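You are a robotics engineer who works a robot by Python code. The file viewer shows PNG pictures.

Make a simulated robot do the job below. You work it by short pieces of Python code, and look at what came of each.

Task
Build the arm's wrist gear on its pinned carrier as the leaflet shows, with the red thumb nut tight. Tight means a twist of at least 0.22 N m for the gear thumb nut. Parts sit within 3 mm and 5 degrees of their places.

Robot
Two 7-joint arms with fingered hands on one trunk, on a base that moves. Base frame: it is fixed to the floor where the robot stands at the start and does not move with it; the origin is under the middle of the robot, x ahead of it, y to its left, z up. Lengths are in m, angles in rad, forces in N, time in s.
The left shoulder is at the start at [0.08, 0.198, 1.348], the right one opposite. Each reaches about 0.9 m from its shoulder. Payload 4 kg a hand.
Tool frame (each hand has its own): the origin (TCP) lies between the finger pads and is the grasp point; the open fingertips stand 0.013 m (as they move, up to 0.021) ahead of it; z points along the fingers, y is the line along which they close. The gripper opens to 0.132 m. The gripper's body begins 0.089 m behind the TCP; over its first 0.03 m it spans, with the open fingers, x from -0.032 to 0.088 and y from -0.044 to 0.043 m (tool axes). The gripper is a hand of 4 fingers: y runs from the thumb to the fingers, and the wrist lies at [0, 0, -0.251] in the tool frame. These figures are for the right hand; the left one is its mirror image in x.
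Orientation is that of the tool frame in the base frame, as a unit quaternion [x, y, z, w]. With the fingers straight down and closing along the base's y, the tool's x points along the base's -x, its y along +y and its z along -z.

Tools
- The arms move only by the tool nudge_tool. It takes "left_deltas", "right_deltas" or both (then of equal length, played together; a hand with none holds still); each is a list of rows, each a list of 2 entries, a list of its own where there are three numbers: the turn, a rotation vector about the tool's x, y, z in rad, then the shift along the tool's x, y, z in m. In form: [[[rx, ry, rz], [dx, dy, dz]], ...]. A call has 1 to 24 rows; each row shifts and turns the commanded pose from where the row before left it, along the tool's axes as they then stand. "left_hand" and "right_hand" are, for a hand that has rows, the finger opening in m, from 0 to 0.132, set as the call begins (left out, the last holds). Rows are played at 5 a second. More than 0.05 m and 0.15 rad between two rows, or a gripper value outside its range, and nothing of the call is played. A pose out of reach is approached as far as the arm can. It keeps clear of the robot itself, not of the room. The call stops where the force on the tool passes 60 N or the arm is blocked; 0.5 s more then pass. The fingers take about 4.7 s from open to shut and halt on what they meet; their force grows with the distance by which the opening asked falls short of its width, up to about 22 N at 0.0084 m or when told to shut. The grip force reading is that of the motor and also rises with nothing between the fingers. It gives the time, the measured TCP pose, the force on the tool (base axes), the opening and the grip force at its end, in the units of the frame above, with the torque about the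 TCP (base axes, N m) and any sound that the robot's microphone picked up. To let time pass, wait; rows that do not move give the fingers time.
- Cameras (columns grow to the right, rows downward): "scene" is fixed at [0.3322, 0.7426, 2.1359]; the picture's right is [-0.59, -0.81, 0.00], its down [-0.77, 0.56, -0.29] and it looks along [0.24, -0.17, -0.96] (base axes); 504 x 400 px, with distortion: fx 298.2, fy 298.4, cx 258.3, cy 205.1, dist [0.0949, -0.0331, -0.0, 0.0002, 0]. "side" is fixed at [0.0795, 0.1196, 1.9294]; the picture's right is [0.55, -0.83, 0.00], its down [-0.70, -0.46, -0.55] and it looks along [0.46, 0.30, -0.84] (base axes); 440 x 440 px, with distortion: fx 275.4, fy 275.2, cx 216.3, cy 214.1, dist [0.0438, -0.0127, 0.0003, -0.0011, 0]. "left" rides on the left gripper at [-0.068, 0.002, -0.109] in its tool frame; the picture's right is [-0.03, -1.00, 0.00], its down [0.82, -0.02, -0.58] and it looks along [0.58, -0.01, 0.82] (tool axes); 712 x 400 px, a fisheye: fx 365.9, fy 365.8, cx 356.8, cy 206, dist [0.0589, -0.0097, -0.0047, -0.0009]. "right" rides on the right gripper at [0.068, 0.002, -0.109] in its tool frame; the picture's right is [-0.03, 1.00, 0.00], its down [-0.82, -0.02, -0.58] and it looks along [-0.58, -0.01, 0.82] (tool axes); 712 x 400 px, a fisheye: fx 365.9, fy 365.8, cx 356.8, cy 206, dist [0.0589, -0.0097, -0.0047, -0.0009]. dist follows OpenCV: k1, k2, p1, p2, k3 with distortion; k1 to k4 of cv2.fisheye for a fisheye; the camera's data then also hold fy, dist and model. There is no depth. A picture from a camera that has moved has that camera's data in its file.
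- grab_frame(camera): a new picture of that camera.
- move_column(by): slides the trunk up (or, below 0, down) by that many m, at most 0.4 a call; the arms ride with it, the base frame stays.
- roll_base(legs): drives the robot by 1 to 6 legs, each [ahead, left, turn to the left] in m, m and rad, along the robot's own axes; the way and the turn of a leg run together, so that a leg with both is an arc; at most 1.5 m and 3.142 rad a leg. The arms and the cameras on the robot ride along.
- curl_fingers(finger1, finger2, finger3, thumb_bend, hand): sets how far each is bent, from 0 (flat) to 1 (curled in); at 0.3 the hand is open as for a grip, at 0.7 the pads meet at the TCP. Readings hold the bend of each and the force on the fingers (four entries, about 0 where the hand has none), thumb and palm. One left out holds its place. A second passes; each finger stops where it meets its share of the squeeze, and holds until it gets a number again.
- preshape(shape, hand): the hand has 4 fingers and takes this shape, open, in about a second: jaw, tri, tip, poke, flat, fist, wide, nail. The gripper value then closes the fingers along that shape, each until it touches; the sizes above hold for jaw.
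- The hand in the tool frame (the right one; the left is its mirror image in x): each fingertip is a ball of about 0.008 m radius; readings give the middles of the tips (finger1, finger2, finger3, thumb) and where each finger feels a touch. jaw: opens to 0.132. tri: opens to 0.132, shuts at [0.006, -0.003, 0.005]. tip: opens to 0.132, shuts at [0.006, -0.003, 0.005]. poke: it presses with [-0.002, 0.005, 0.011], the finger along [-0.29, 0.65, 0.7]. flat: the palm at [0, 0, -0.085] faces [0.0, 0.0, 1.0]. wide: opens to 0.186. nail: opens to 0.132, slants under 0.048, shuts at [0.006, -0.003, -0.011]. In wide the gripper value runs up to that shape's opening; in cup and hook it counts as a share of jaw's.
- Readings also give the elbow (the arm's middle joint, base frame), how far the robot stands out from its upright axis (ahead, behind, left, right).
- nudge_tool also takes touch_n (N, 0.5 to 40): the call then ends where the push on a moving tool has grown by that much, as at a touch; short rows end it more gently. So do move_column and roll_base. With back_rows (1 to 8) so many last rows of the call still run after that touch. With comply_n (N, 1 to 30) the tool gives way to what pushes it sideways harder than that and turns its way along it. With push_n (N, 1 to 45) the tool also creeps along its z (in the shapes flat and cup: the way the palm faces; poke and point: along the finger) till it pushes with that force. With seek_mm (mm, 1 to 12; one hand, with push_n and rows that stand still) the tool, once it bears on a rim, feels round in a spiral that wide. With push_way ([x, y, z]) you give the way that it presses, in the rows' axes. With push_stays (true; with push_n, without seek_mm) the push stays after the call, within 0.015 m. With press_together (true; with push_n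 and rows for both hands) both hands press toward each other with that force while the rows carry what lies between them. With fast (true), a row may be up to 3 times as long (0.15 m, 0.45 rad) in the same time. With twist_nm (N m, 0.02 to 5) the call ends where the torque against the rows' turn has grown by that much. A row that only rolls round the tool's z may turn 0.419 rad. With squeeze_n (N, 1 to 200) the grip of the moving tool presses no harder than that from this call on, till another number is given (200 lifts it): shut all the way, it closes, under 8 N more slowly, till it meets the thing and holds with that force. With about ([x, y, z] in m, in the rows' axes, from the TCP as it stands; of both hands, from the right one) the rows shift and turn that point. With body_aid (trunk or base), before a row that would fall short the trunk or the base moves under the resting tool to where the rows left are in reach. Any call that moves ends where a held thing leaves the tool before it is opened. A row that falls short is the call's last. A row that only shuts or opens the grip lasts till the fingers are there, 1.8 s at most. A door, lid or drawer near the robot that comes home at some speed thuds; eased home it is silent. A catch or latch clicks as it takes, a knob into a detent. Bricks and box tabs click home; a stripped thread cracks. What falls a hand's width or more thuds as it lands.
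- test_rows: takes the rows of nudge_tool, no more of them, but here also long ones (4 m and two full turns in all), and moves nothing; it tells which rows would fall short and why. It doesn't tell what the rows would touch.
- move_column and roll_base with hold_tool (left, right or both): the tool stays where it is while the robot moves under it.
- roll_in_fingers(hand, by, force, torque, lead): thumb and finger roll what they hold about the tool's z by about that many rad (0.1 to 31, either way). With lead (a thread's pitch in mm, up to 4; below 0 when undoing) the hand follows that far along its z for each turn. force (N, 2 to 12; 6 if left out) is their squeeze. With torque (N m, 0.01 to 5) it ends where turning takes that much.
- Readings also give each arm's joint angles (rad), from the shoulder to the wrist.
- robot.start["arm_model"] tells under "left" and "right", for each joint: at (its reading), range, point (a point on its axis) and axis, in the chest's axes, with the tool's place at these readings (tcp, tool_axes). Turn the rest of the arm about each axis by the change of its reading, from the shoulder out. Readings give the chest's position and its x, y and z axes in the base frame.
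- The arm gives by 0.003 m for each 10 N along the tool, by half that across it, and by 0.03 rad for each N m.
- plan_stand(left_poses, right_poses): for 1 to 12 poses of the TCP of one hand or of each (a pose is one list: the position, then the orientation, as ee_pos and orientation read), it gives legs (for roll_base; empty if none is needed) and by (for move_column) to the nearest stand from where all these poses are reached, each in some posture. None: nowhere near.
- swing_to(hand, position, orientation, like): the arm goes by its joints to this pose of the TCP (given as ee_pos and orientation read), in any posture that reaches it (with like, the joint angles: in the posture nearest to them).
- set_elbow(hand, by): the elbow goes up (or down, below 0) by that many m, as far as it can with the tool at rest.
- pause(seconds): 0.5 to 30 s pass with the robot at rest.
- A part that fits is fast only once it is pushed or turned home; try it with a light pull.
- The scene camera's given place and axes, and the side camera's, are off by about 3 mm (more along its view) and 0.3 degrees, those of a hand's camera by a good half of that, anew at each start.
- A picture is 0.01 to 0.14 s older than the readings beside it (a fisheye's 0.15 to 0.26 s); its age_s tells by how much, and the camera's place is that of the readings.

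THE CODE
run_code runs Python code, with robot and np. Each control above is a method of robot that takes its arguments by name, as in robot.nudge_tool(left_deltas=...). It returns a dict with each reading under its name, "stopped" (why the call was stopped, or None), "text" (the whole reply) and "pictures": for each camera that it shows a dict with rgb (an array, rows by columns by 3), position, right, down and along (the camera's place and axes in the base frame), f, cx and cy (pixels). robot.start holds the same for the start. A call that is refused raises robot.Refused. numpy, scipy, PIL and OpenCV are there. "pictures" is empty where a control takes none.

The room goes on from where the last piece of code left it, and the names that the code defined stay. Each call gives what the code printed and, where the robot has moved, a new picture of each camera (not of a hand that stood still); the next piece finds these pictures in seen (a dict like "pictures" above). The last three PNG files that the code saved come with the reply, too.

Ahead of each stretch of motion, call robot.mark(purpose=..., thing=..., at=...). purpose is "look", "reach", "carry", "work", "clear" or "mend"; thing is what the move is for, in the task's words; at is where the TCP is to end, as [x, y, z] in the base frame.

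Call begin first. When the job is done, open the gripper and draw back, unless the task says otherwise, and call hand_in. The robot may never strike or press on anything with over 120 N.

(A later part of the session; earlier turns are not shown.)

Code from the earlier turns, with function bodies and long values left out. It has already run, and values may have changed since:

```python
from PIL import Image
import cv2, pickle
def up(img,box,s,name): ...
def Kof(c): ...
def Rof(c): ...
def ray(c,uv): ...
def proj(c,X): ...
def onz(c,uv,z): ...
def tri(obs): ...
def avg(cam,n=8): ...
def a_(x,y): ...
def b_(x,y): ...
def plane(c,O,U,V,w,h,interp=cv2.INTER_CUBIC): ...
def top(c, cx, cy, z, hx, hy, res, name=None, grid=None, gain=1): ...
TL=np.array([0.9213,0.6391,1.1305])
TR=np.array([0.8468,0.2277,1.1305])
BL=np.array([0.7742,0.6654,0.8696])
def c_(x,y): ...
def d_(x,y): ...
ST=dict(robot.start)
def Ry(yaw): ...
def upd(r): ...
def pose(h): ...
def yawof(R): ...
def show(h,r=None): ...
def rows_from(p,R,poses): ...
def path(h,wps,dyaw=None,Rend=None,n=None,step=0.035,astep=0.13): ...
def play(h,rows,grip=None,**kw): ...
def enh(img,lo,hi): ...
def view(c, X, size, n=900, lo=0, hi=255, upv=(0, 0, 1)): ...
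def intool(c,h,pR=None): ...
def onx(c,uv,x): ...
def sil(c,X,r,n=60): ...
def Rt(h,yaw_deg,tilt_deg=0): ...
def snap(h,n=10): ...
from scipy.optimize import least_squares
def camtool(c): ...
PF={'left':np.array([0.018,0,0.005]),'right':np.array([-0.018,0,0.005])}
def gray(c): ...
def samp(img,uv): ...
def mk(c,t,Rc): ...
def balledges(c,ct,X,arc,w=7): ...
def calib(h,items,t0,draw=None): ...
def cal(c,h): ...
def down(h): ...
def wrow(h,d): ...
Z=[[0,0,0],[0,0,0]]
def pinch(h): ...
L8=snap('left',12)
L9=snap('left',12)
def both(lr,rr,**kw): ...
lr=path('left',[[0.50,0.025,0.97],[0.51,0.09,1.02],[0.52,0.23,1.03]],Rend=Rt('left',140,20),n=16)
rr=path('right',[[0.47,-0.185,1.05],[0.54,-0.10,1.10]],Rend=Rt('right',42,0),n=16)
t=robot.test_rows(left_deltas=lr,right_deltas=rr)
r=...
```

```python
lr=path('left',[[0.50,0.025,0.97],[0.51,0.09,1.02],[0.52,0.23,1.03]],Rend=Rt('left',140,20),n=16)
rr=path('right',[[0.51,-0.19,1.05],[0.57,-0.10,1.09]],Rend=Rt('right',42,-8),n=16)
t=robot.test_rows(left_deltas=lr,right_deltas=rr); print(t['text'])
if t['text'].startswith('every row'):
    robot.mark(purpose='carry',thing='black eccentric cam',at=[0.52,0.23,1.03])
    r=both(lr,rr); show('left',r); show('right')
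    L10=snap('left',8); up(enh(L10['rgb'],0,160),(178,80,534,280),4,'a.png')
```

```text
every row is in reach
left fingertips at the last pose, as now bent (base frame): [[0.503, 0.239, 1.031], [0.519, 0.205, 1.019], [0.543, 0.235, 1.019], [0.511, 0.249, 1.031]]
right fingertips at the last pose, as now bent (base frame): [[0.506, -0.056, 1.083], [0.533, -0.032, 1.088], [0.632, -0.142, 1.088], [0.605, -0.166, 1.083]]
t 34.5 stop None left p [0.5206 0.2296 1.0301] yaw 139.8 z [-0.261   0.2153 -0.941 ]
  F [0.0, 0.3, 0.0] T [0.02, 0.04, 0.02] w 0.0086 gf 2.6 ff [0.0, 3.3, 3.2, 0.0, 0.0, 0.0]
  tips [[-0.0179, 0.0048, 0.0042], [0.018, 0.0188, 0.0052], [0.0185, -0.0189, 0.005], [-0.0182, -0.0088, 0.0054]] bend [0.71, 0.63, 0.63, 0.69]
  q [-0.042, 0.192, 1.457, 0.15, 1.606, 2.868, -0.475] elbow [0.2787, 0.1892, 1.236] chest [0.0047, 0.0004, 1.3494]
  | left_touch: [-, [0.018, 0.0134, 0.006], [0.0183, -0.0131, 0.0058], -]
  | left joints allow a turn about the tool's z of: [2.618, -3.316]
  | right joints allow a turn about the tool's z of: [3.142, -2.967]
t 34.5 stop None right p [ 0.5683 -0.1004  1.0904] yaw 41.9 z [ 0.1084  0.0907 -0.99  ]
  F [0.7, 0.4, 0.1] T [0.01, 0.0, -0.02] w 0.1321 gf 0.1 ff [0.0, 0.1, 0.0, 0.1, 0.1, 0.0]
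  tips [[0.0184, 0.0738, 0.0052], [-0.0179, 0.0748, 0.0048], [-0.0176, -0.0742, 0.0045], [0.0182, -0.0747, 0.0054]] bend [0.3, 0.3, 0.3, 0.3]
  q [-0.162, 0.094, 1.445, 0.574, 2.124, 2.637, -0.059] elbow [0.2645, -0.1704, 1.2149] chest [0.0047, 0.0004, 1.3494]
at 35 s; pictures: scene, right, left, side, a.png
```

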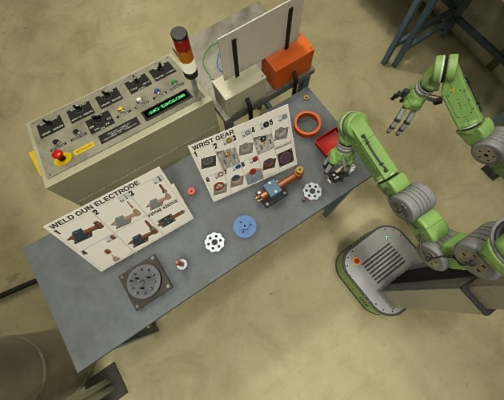

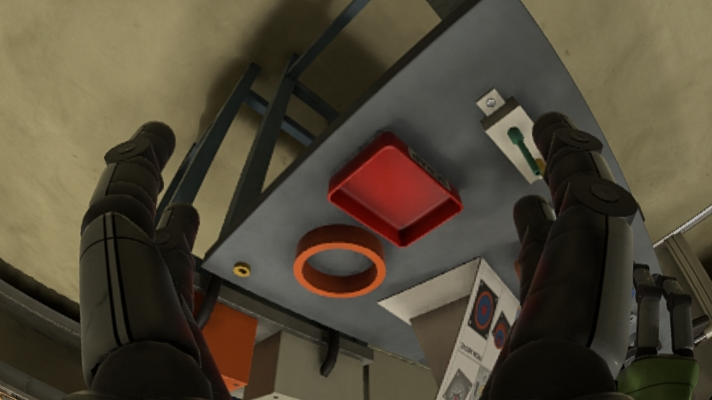

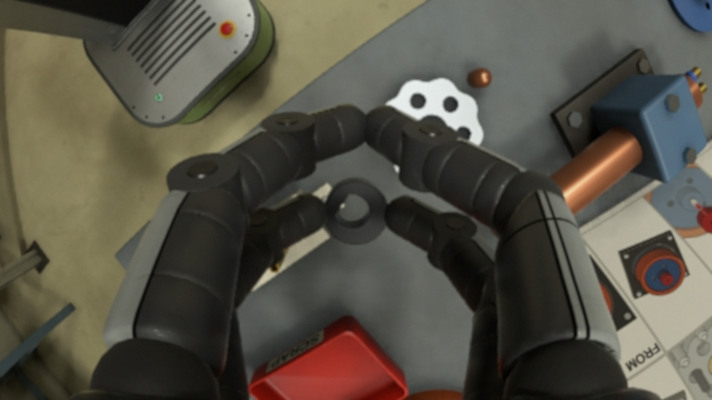

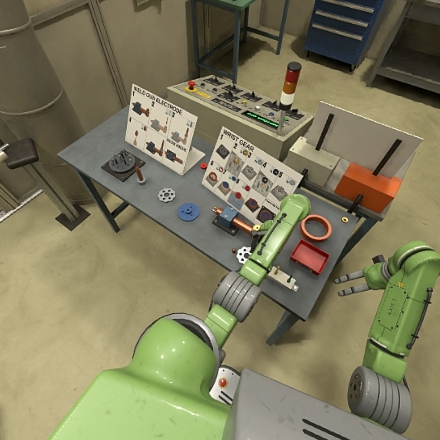

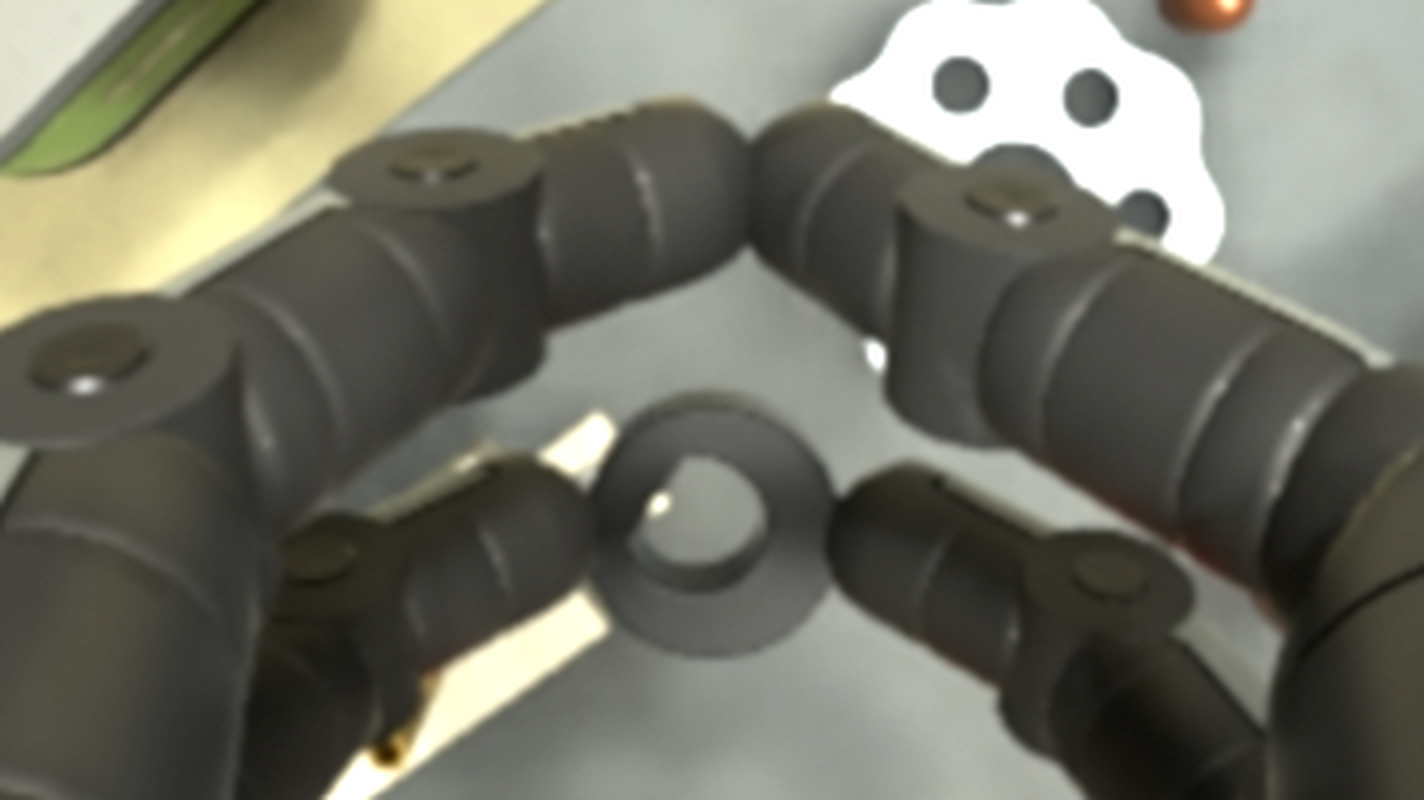

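```python
R3=snap('right',12)
robot.mark(purpose='reach',thing='brass eccentric cam',at=[0.668,0.27,1.09])
r=upd(robot.roll_base(legs=[[0.10,0.37,0]])); show('right',r); show('left'); print(ST['robot x, y, heading'])
R4=snap('right',12); L11=snap('left',6)
Image.fromarray(enh(plane(R4,TL,(TR-TL)/1500,(BL-TL)/1075,1500,1075,cv2.INTER_LANCZOS4),0,190)).save('a.png')
top(R3,0.955,0.0,0.8705,0.025,0.025,0.00006,'b.png',0.005,1.8)
```

```text
t 40.5 stop None right p [0.6697 0.2642 1.0895] yaw 41.9 z [ 0.1083  0.0906 -0.99  ]
  F [0.3, -0.5, 0.4] T [0.0, 0.02, -0.02] w 0.1321 gf 0.0 ff [0.0, 0.0, 0.0, 0.0, 0.0, 0.0]
  tips [[0.0184, 0.0738, 0.0052], [-0.0179, 0.0748, 0.0048], [-0.0176, -0.0742, 0.0045], [0.0182, -0.0747, 0.0054]] bend [0.3, 0.3, 0.3, 0.3]
  q [-0.162, 0.094, 1.447, 0.572, 2.122, 2.639, -0.059] elbow [0.3651, 0.1989, 1.2155] chest [0.1047, 0.3646, 1.3508]
  | left_touch: [-, [0.0181, 0.0129, 0.0057], [0.0181, -0.013, 0.0065], -]
t 40.5 stop None left p [0.621  0.5943 1.031 ] yaw 139.8 z [-0.2603  0.2171 -0.9408]
  F [-0.2, 0.4, -0.4] T [0.01, -0.01, -0.04] w 0.008 gf 2.9 ff [0.1, 3.2, 3.2, 0.0, 0.0, 0.1]
  tips [[-0.0185, 0.0039, 0.0049], [0.018, 0.0188, 0.0052], [0.0185, -0.0189, 0.005], [-0.0182, -0.0088, 0.0054]] bend [0.71, 0.63, 0.63, 0.69]
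  q [-0.042, 0.195, 1.456, 0.148, 1.606, 2.868, -0.475] elbow [0.3814, 0.5571, 1.2362] chest [0.1047, 0.3646, 1.3508]
[0.1031, 0.3665, -0.0]
at 42 s; pictures: scene, right, left, side, a.png, b.png
```

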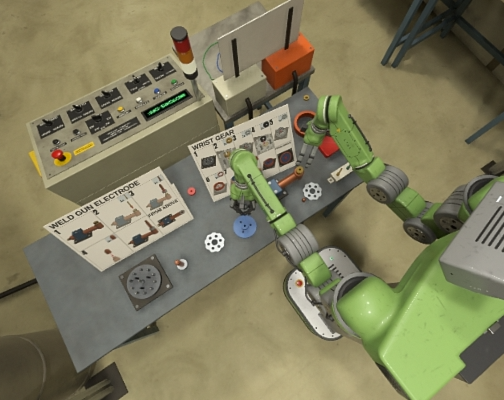

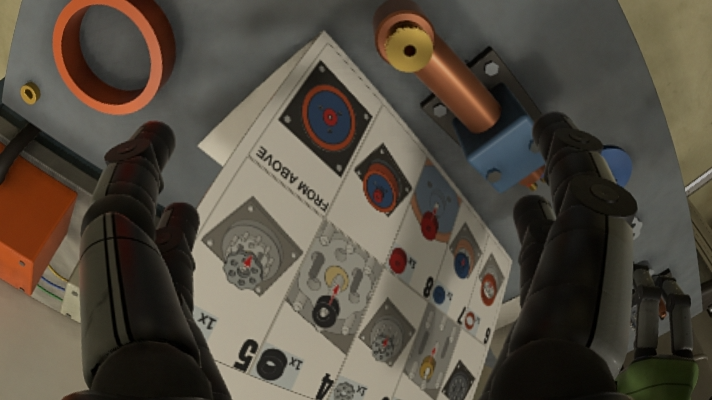

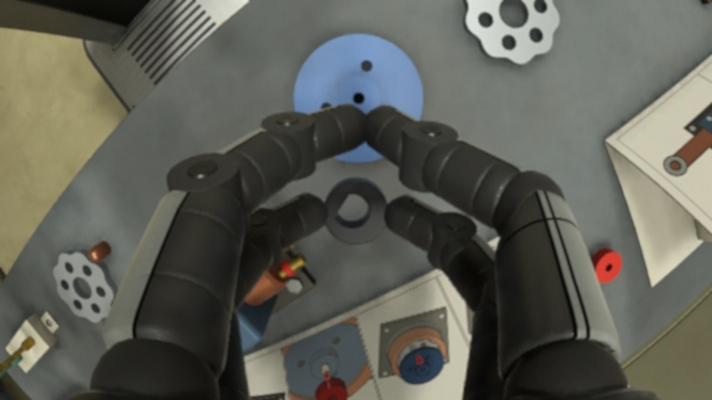

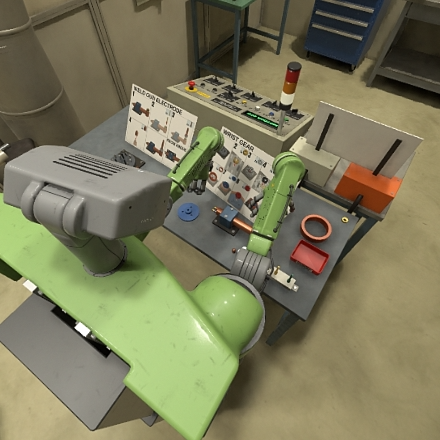

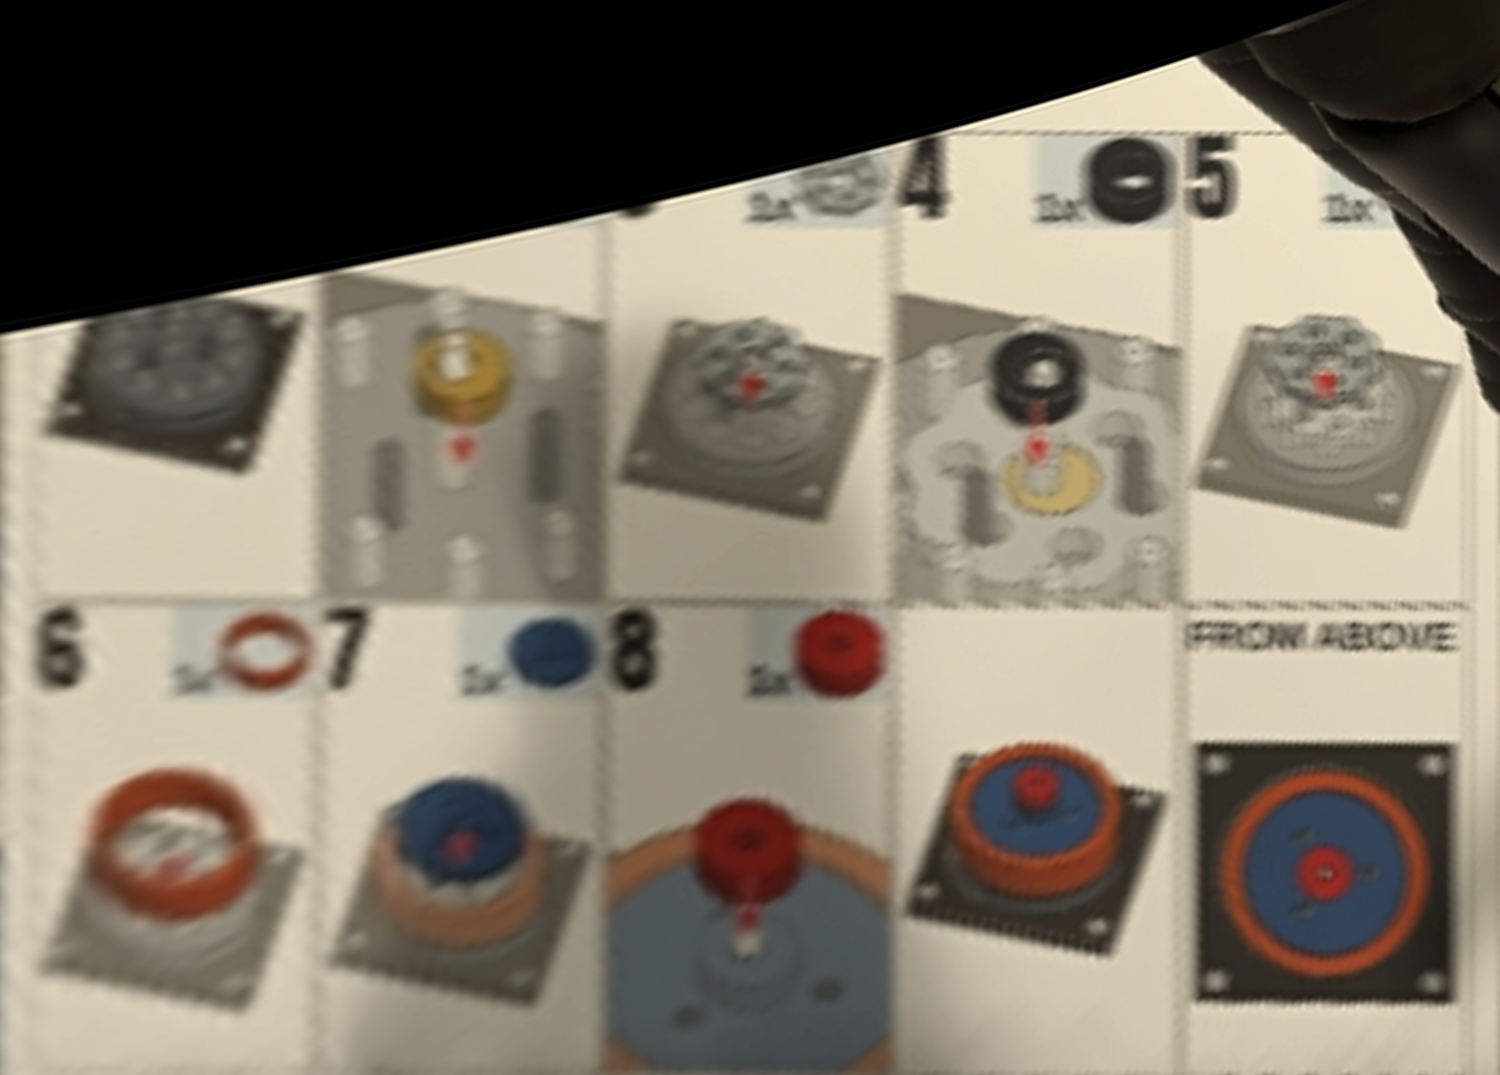

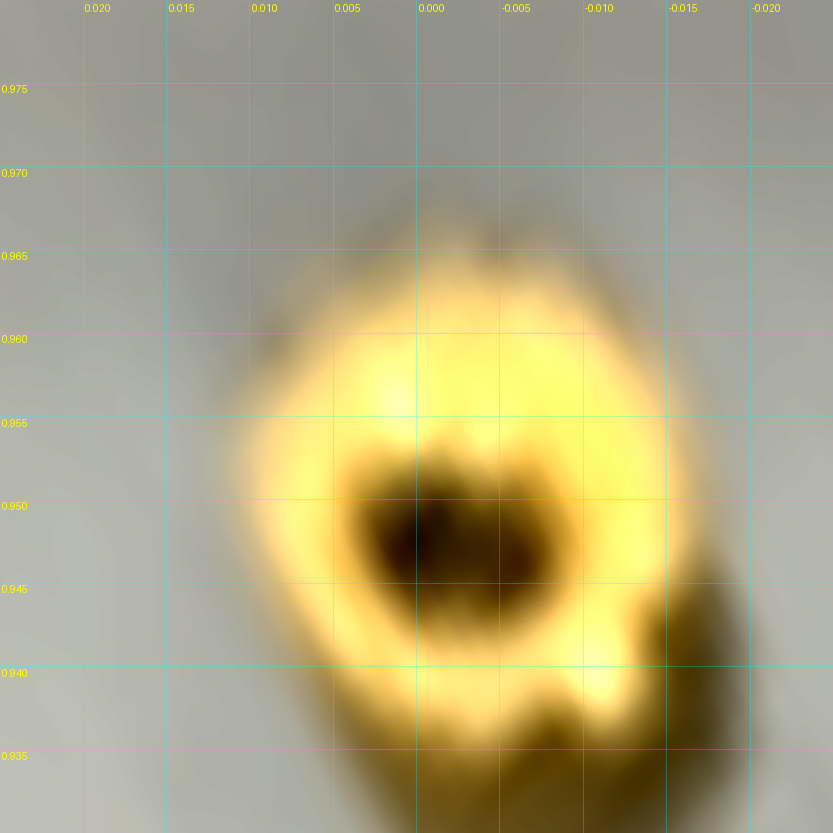

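```python
top(R4,0.955,0.0,0.8705,0.025,0.025,0.00006,'b.png',0.005,1.8)
lr=path('left',[[0.56,0.76,1.035],[0.44,0.91,1.03]],Rend=Rt('left',190,20),n=14)
rr=path('right',[[0.65,0.12,1.05],[0.62,0.0,0.995]],Rend=Rt('right',-10,14),n=14)
t=robot.test_rows(left_deltas=lr,right_deltas=rr); print(t['text'])
if t['text'].startswith('every row'):
    robot.mark(purpose='reach',thing='brass eccentric cam',at=[0.92,0.0,0.995])
    r=both(lr,rr,right_hand=0.04); show('right',r)
    R5=snap('right',8); L12=snap('left',8)
    if not r['stopped']:
        r=upd(robot.roll_base(legs=[[0.30,0.0,0]])); show('right',r); show('left'); print(ST['robot x, y, heading'])
        R6=snap('right',10); L13=snap('left',10)
        top(cal(R6,'right'),0.951,-0.003,0.8705,0.025,0.025,0.00006,'c.png',0.005,1.5)
        up(L13['rgb'],(0,0,712,400),2,'a.png')
```

```text
every row is in reach
left fingertips at the last pose, as now bent (base frame): [[0.423, 0.905, 1.029], [0.459, 0.897, 1.017], [0.452, 0.934, 1.017], [0.421, 0.918, 1.029]]
right fingertips at the last pose, as now bent (base frame): [[0.615, 0.079, 0.996], [0.649, 0.073, 0.987], [0.623, -0.073, 0.987], [0.589, -0.067, 0.996]]
t 48.0 stop None right p [0.6202 0.0036 0.9966] yaw -9.8 z [-0.2401  0.0346 -0.9701]
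  F [0.3, 0.3, 0.2] T [-0.03, -0.01, -0.01] w 0.0393 gf 0.0 ff [0.0, 0.0, 0.0, 0.0, 0.0, 0.0]
  tips [[0.0182, 0.0286, 0.0054], [-0.0184, 0.0277, 0.0043], [-0.0177, -0.0276, 0.0049], [0.018, -0.0278, 0.0049]] bend [0.58, 0.58, 0.58, 0.58]
  q [0.34, 0.297, 1.166, 0.33, 1.902, 2.747, 0.195] elbow [0.3889, 0.0971, 1.2115] chest [0.1044, 0.3675, 1.3529]
  | left_touch: [-, [0.0181, 0.013, 0.0059], [0.019, -0.0132, 0.0058], -]
  | left joints allow a turn about the tool's z of: [2.618, -3.316]
  | right joints allow a turn about the tool's z of: [2.793, -3.316]
t 52.2 stop None right p [0.9214 0.0057 0.996 ] yaw -9.7 z [-0.2401  0.0343 -0.9701]
  F [-0.1, 0.8, 0.8] T [-0.03, -0.01, -0.03] w 0.0393 gf 0.1 ff [0.0, 0.1, 0.0, 0.0, 0.0, 0.0]
  tips [[0.0182, 0.0286, 0.0054], [-0.0184, 0.0277, 0.0043], [-0.0177, -0.0276, 0.0049], [0.018, -0.0278, 0.0049]] bend [0.58, 0.58, 0.58, 0.58]
  q [0.34, 0.295, 1.19, 0.29, 1.943, 2.702, 0.236] elbow [0.6869, 0.0992, 1.2163] chest [0.4059, 0.3679, 1.3529]
  | left_touch: [-, [0.0175, 0.0131, 0.0059], [0.0185, -0.0129, 0.0063], -]
t 52.2 stop None left p [0.7388 0.912  1.0285] yaw -169.7 z [-0.3324 -0.0654 -0.9409]
  F [0.0, -0.6, -0.4] T [0.01, 0.03, 0.0] w 0.008 gf 3.4 ff [0.0, 3.1, 3.2, 0.0, 0.0, 0.0]
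  tips [[-0.0185, 0.0039, 0.0049], [0.018, 0.0188, 0.0052], [0.0185, -0.0189, 0.005], [-0.0182, -0.0088, 0.0054]] bend [0.71, 0.63, 0.63, 0.69]
  q [0.819, 0.15, 1.484, 0.161, 1.602, 2.88, -0.464] elbow [0.6086, 0.7064, 1.2334] chest [0.4059, 0.3679, 1.3529]
[0.4022, 0.367, 0.001]
at 54 s; pictures: scene, right, left, side, b.png, c.png, a.png
```

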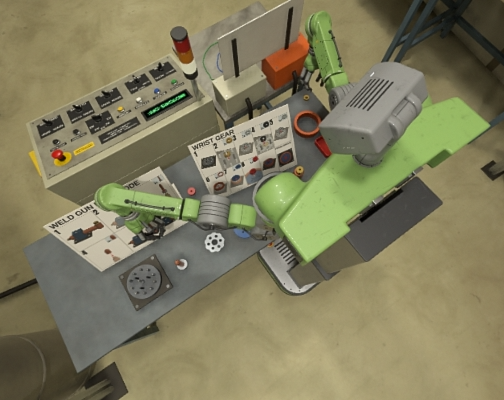

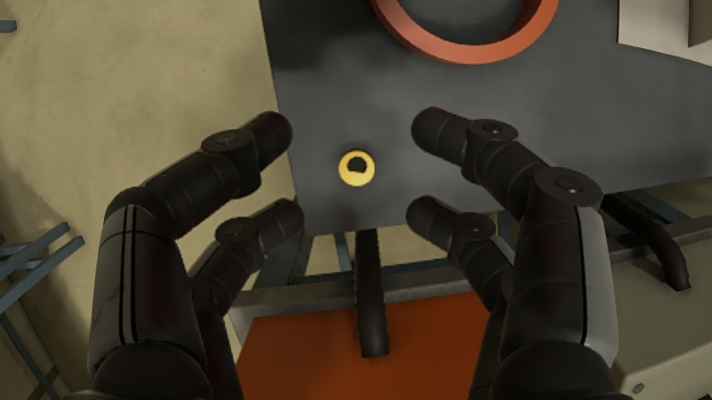

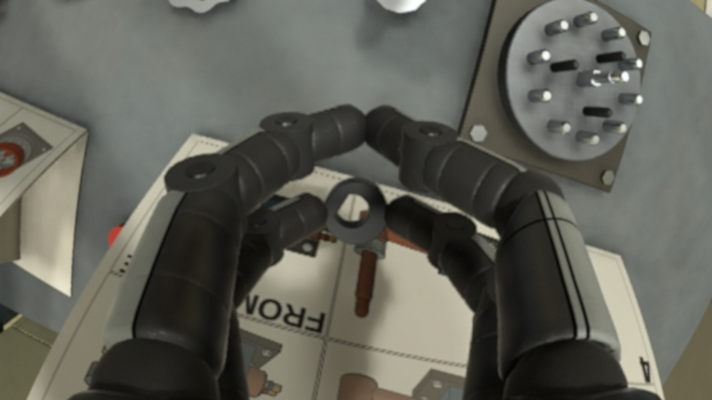

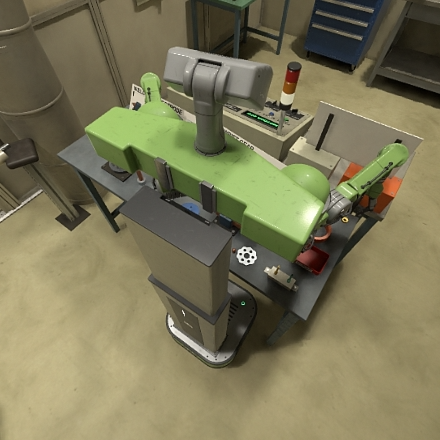

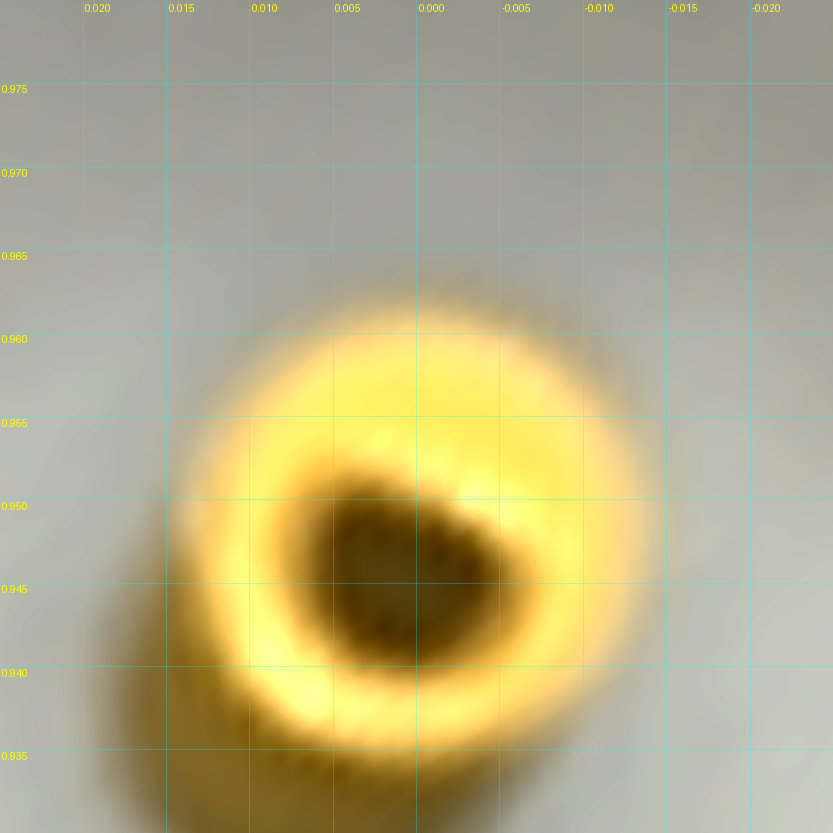

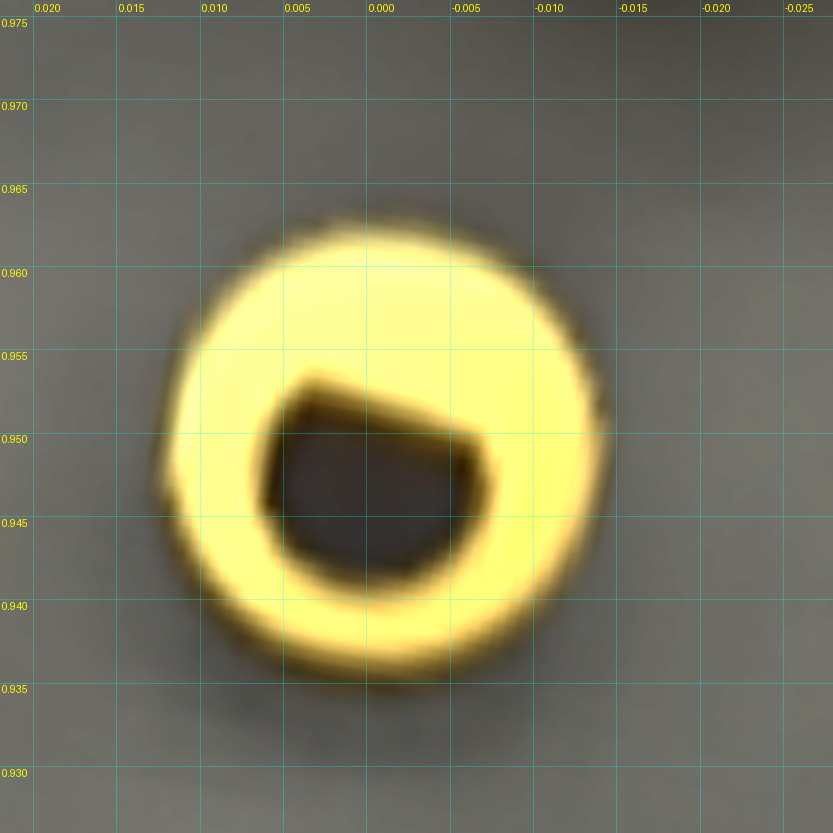

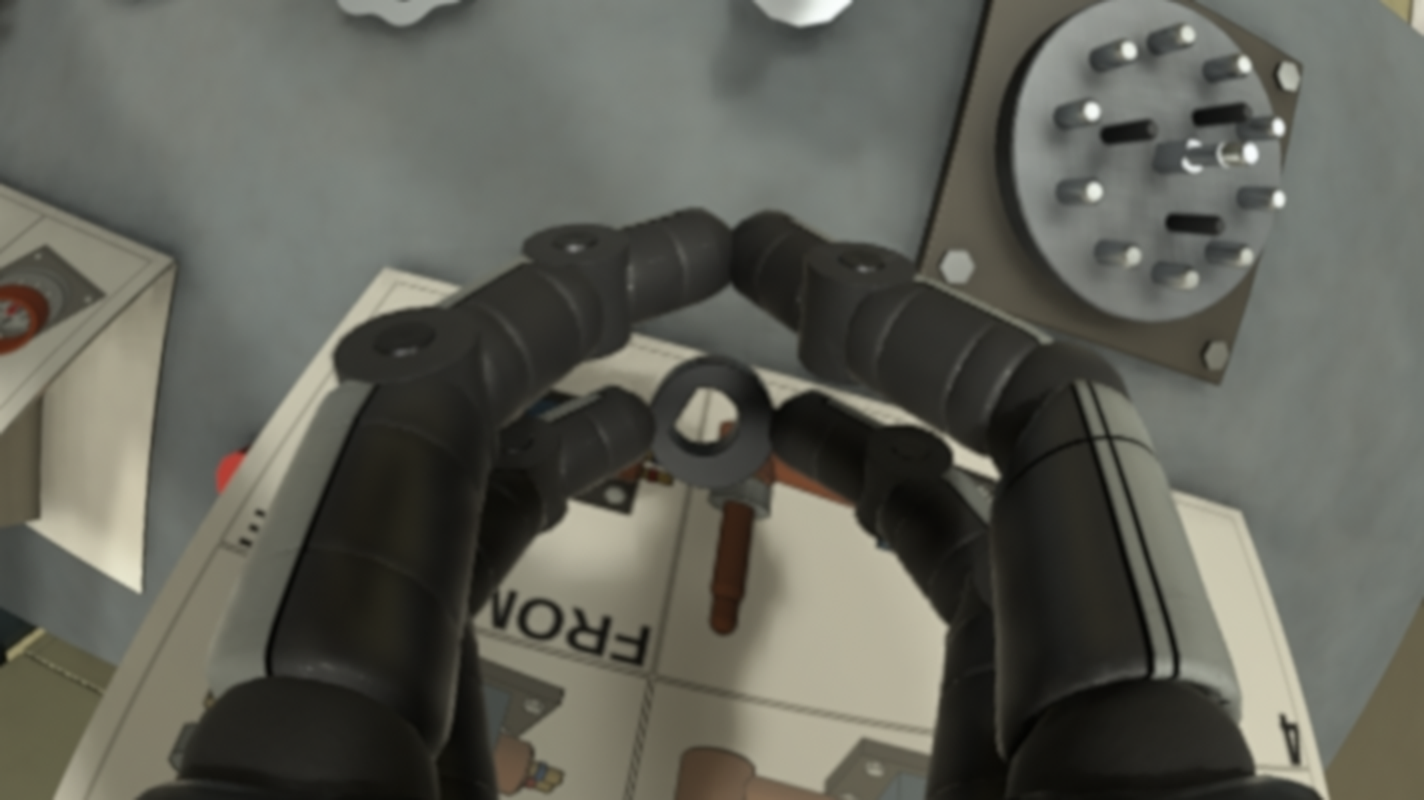

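```python
C12=cal(L12,'left');C13=cal(L13,'left')
v1=view(C12,[0.652,1.077,0.893],0.15,1100,0,220);v1[0].save('a.png')
v2=view(C13,[0.652,1.077,0.893],0.15,1100,0,220);v2[0].save('b.png')
```

```text
at 54 s; pictures: a.png, b.png
```

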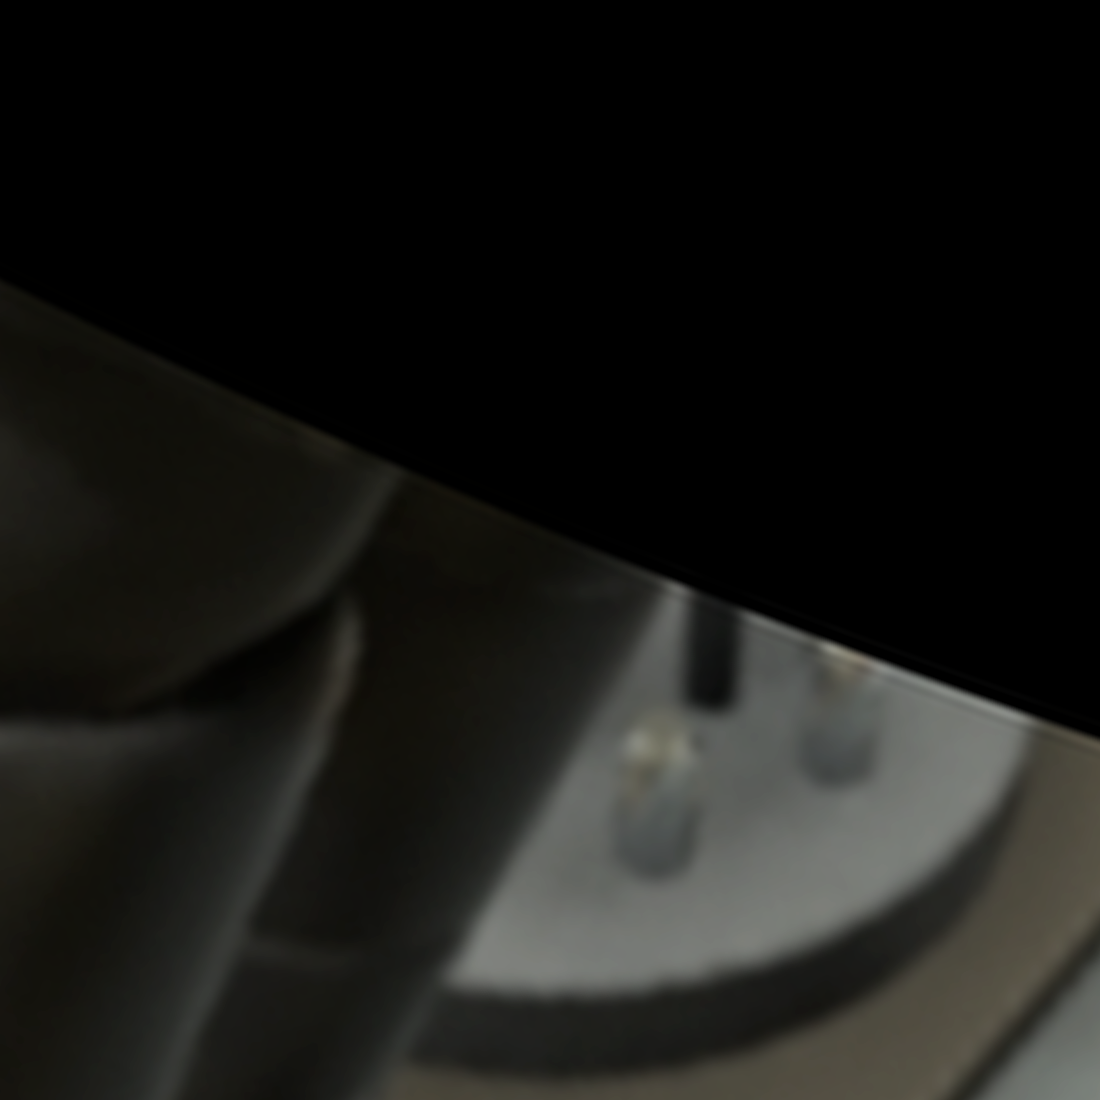

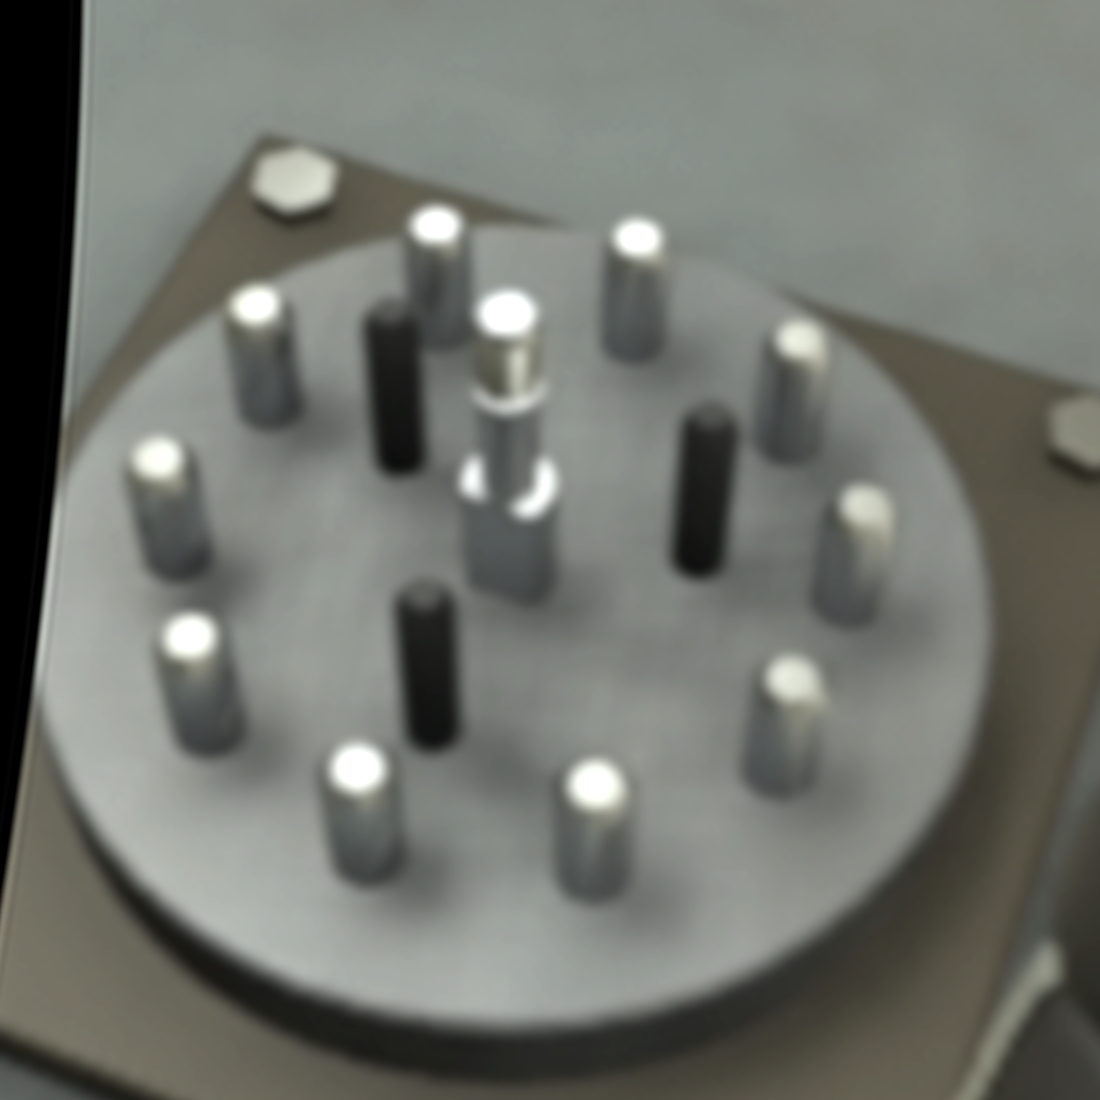

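```python
bk=v2[2]
rt=[bk(*q) for q in [(357,768),(595,783),(791,677),(864,506),(799,340),(637,238),(436,224),(256,305),(157,457),(189,636)]]
rb=[bk(*q) for q in [(368,853),(594,869),(780,765),(847,598),(789,438),(633,337),(441,325),(270,402),(176,550),(207,724)]]
bt=[bk(*q) for q in [(424,597),(710,420),(389,313)]];bb=[bk(*q) for q in [(433,727),(698,556),(399,453)]]
sh=[bk(*q) for q in [(507,312),(508,385),(509,482)]]
def circ(c,r,a,z): a=np.atleast_1d(a); return np.c_[c[0]+r*np.cos(a),c[1]+r*np.sin(a),np.full(len(a),z)]
A10=np.arange(10)*2*np.pi/10;A3=np.arange(3)*2*np.pi/3
def res(x):
    cx,cy,z0,a,Rr_,Rb,hr,hb,h1,h2,h3=x;c=(cx,cy)
    o=[proj(C13,circ(c,Rr_,a+A10,z0+hr))-rt,0.5*(proj(C13,circ(c,Rr_,a+A10,z0))-rb),proj(C13,circ(c,Rb,a+A3,z0+hb))-bt,0.5*(proj(C13,circ(c,Rb,a+A3,z0))-bb),proj(C13,[[cx,cy,z0+h] for h in (h1,h2,h3)])-sh]
    o.append(0.5*(proj(C12,circ(c,Rr_,a+A10[9],z0+hr))-v1[2](657,738)))
    o.append(0.5*(proj(C12,circ(c,Rb,a,z0))-v1[2](710,697)))
    return np.concatenate([q.ravel() for q in o])
s=least_squares(res,[0.65,1.077,0.88,-1.6,0.046,0.026,0.02,0.03,0.048,0.035,0.017],x_scale=0.01);print(s.x,np.degrees(s.x[3]),np.sqrt(np.mean(s.fun**2)),s.fun[-4:])
Rg=Rt('right',-18,20); tgt=np.array([0.9490,-0.0007,0.887])-Rg.apply(PF['right'])
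rows=path('right',[tgt+[-0.002,0.001,0.03],tgt],Rend=Rg,n=7)
t=robot.test_rows(right_deltas=rows); print(t['text'])
if t['text'].startswith('every row'):
    robot.mark(purpose='reach',thing='brass eccentric cam',at=(tgt-[0,0,0.017]).tolist())
    r=play('right',rows); show('right',r)
    R7=snap('right',10)
    top(cal(R7,'right'),0.951,-0.003,0.8705,0.025,0.025,0.00006,'c.png',0.005,1.2)
```

```text
[ 0.6472  1.0745  0.8879 -1.6164  0.0463  0.0262  0.0217  0.0307  0.0554  0.0416  0.0216] -92.61271657500548 0.2485308556804464 [1.0572 0.5726 0.8986 0.263 ]
every row is in reach
right fingertips at the last pose, as now bent (base frame): [[0.925, 0.036, 0.9], [0.957, 0.026, 0.888], [0.94, -0.027, 0.887], [0.908, -0.017, 0.9]]
t 57.7 stop None right p [0.9343 0.0032 0.8969] yaw -18.1 z [-0.326   0.1078 -0.9392]
  F [0.5, 0.9, 0.0] T [-0.01, 0.03, 0.0] w 0.0393 gf 0.1 ff [0.1, 0.0, 0.1, 0.0, 0.1, 0.0]
  tips [[0.0182, 0.0286, 0.0054], [-0.0184, 0.0277, 0.0043], [-0.0177, -0.0276, 0.0049], [0.018, -0.0278, 0.0049]] bend [0.58, 0.58, 0.58, 0.58]
  q [0.353, 0.595, 0.52, 0.45, 2.171, 2.468, 0.576] elbow [0.7295, 0.0806, 1.1727] chest [0.4054, 0.3682, 1.3532]
  | left_touch: [-, [0.0182, 0.0133, 0.0054], [0.0187, -0.0139, 0.0059], -]
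  | right joints allow a turn about the tool's z of: [2.618, -3.665]
at 58 s; pictures: scene, right, side, c.png
```

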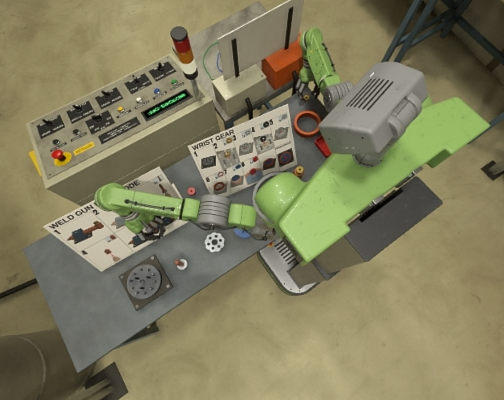

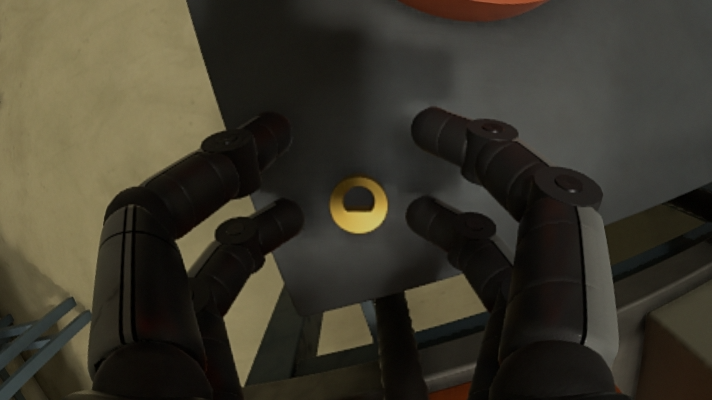

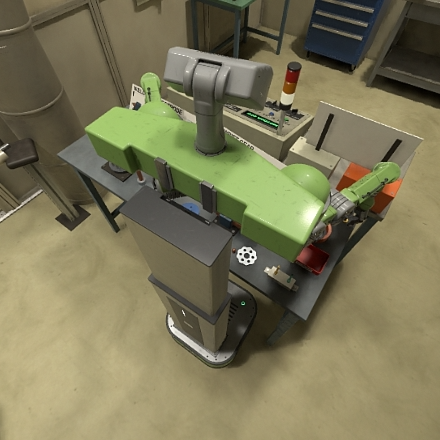

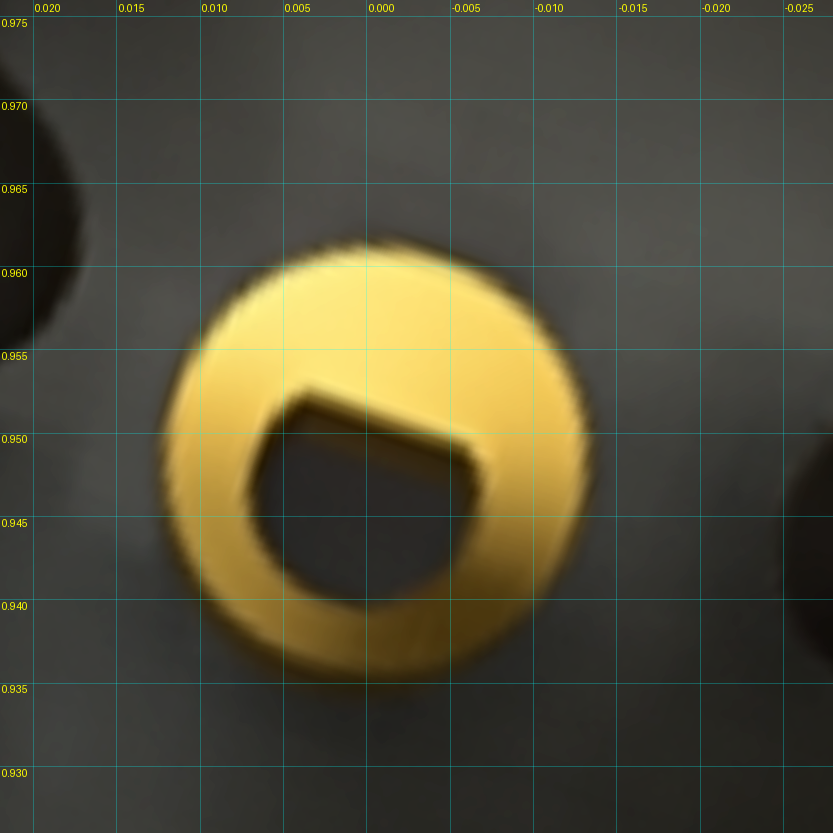

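```python
CAR=s.x.copy()
tgt=np.array([0.9485,-0.0005,0.874])-Rg.apply(PF['right'])
p,R=pose('right')
poses=[(p+(tgt-p)*x,Rg) for x in (0.35,0.7,1)]+[(tgt-[0,0,0.0015*i],Rg) for i in range(1,8)]
r=play('right',rows_from(p,R,poses),touch_n=3); show('right',r); print(pinch('right'))
R8=snap('right',10); up(enh(R8['rgb'],0,160),(178,80,534,280),4,'a.png')
top(cal(R8,'right'),0.951,-0.003,pinch('right')[0][2],0.035,0.035,0.00007,'c.png',0.005,1.5)
```

```text
t 62.5 stop stopped in row 8 (right hand): the force on the tool changed by as much as was asked; the commanded pose now lies on the row's line, as far along as the tool got right p [0.9338 0.0053 0.8825] yaw -18.1 z [-0.3263  0.1059 -0.9393]
  F [-0.1, -0.7, 0.6] T [0.01, 0.0, -0.01] w 0.0393 gf 0.0 ff [0.0, 0.1, 0.1, 0.1, 0.0, 0.1]
  tips [[0.0182, 0.0286, 0.0054], [-0.0184, 0.0277, 0.0043], [-0.0177, -0.0276, 0.0049], [0.018, -0.0278, 0.0049]] bend [0.58, 0.58, 0.58, 0.58]
  q [0.351, 0.616, 0.443, 0.476, 2.217, 2.407, 0.621] elbow [0.7248, 0.079, 1.1661] chest [0.4055, 0.3683, 1.3532]
  | left_touch: [-, [0.0175, 0.0123, 0.0062], [0.0192, -0.0138, 0.0062], -]
  | right joints allow a turn about the tool's z of: [2.443, -3.665]
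  | stopped in row 8 (right hand): the force on the tool changed by as much as was asked; the commanded pose now lies on the row's line, as far along as the tool got
(array([0.9484, 0.0006, 0.872 ]), np.float64(0.0553))
at 63 s; pictures: scene, right, side, a.png, c.png
```

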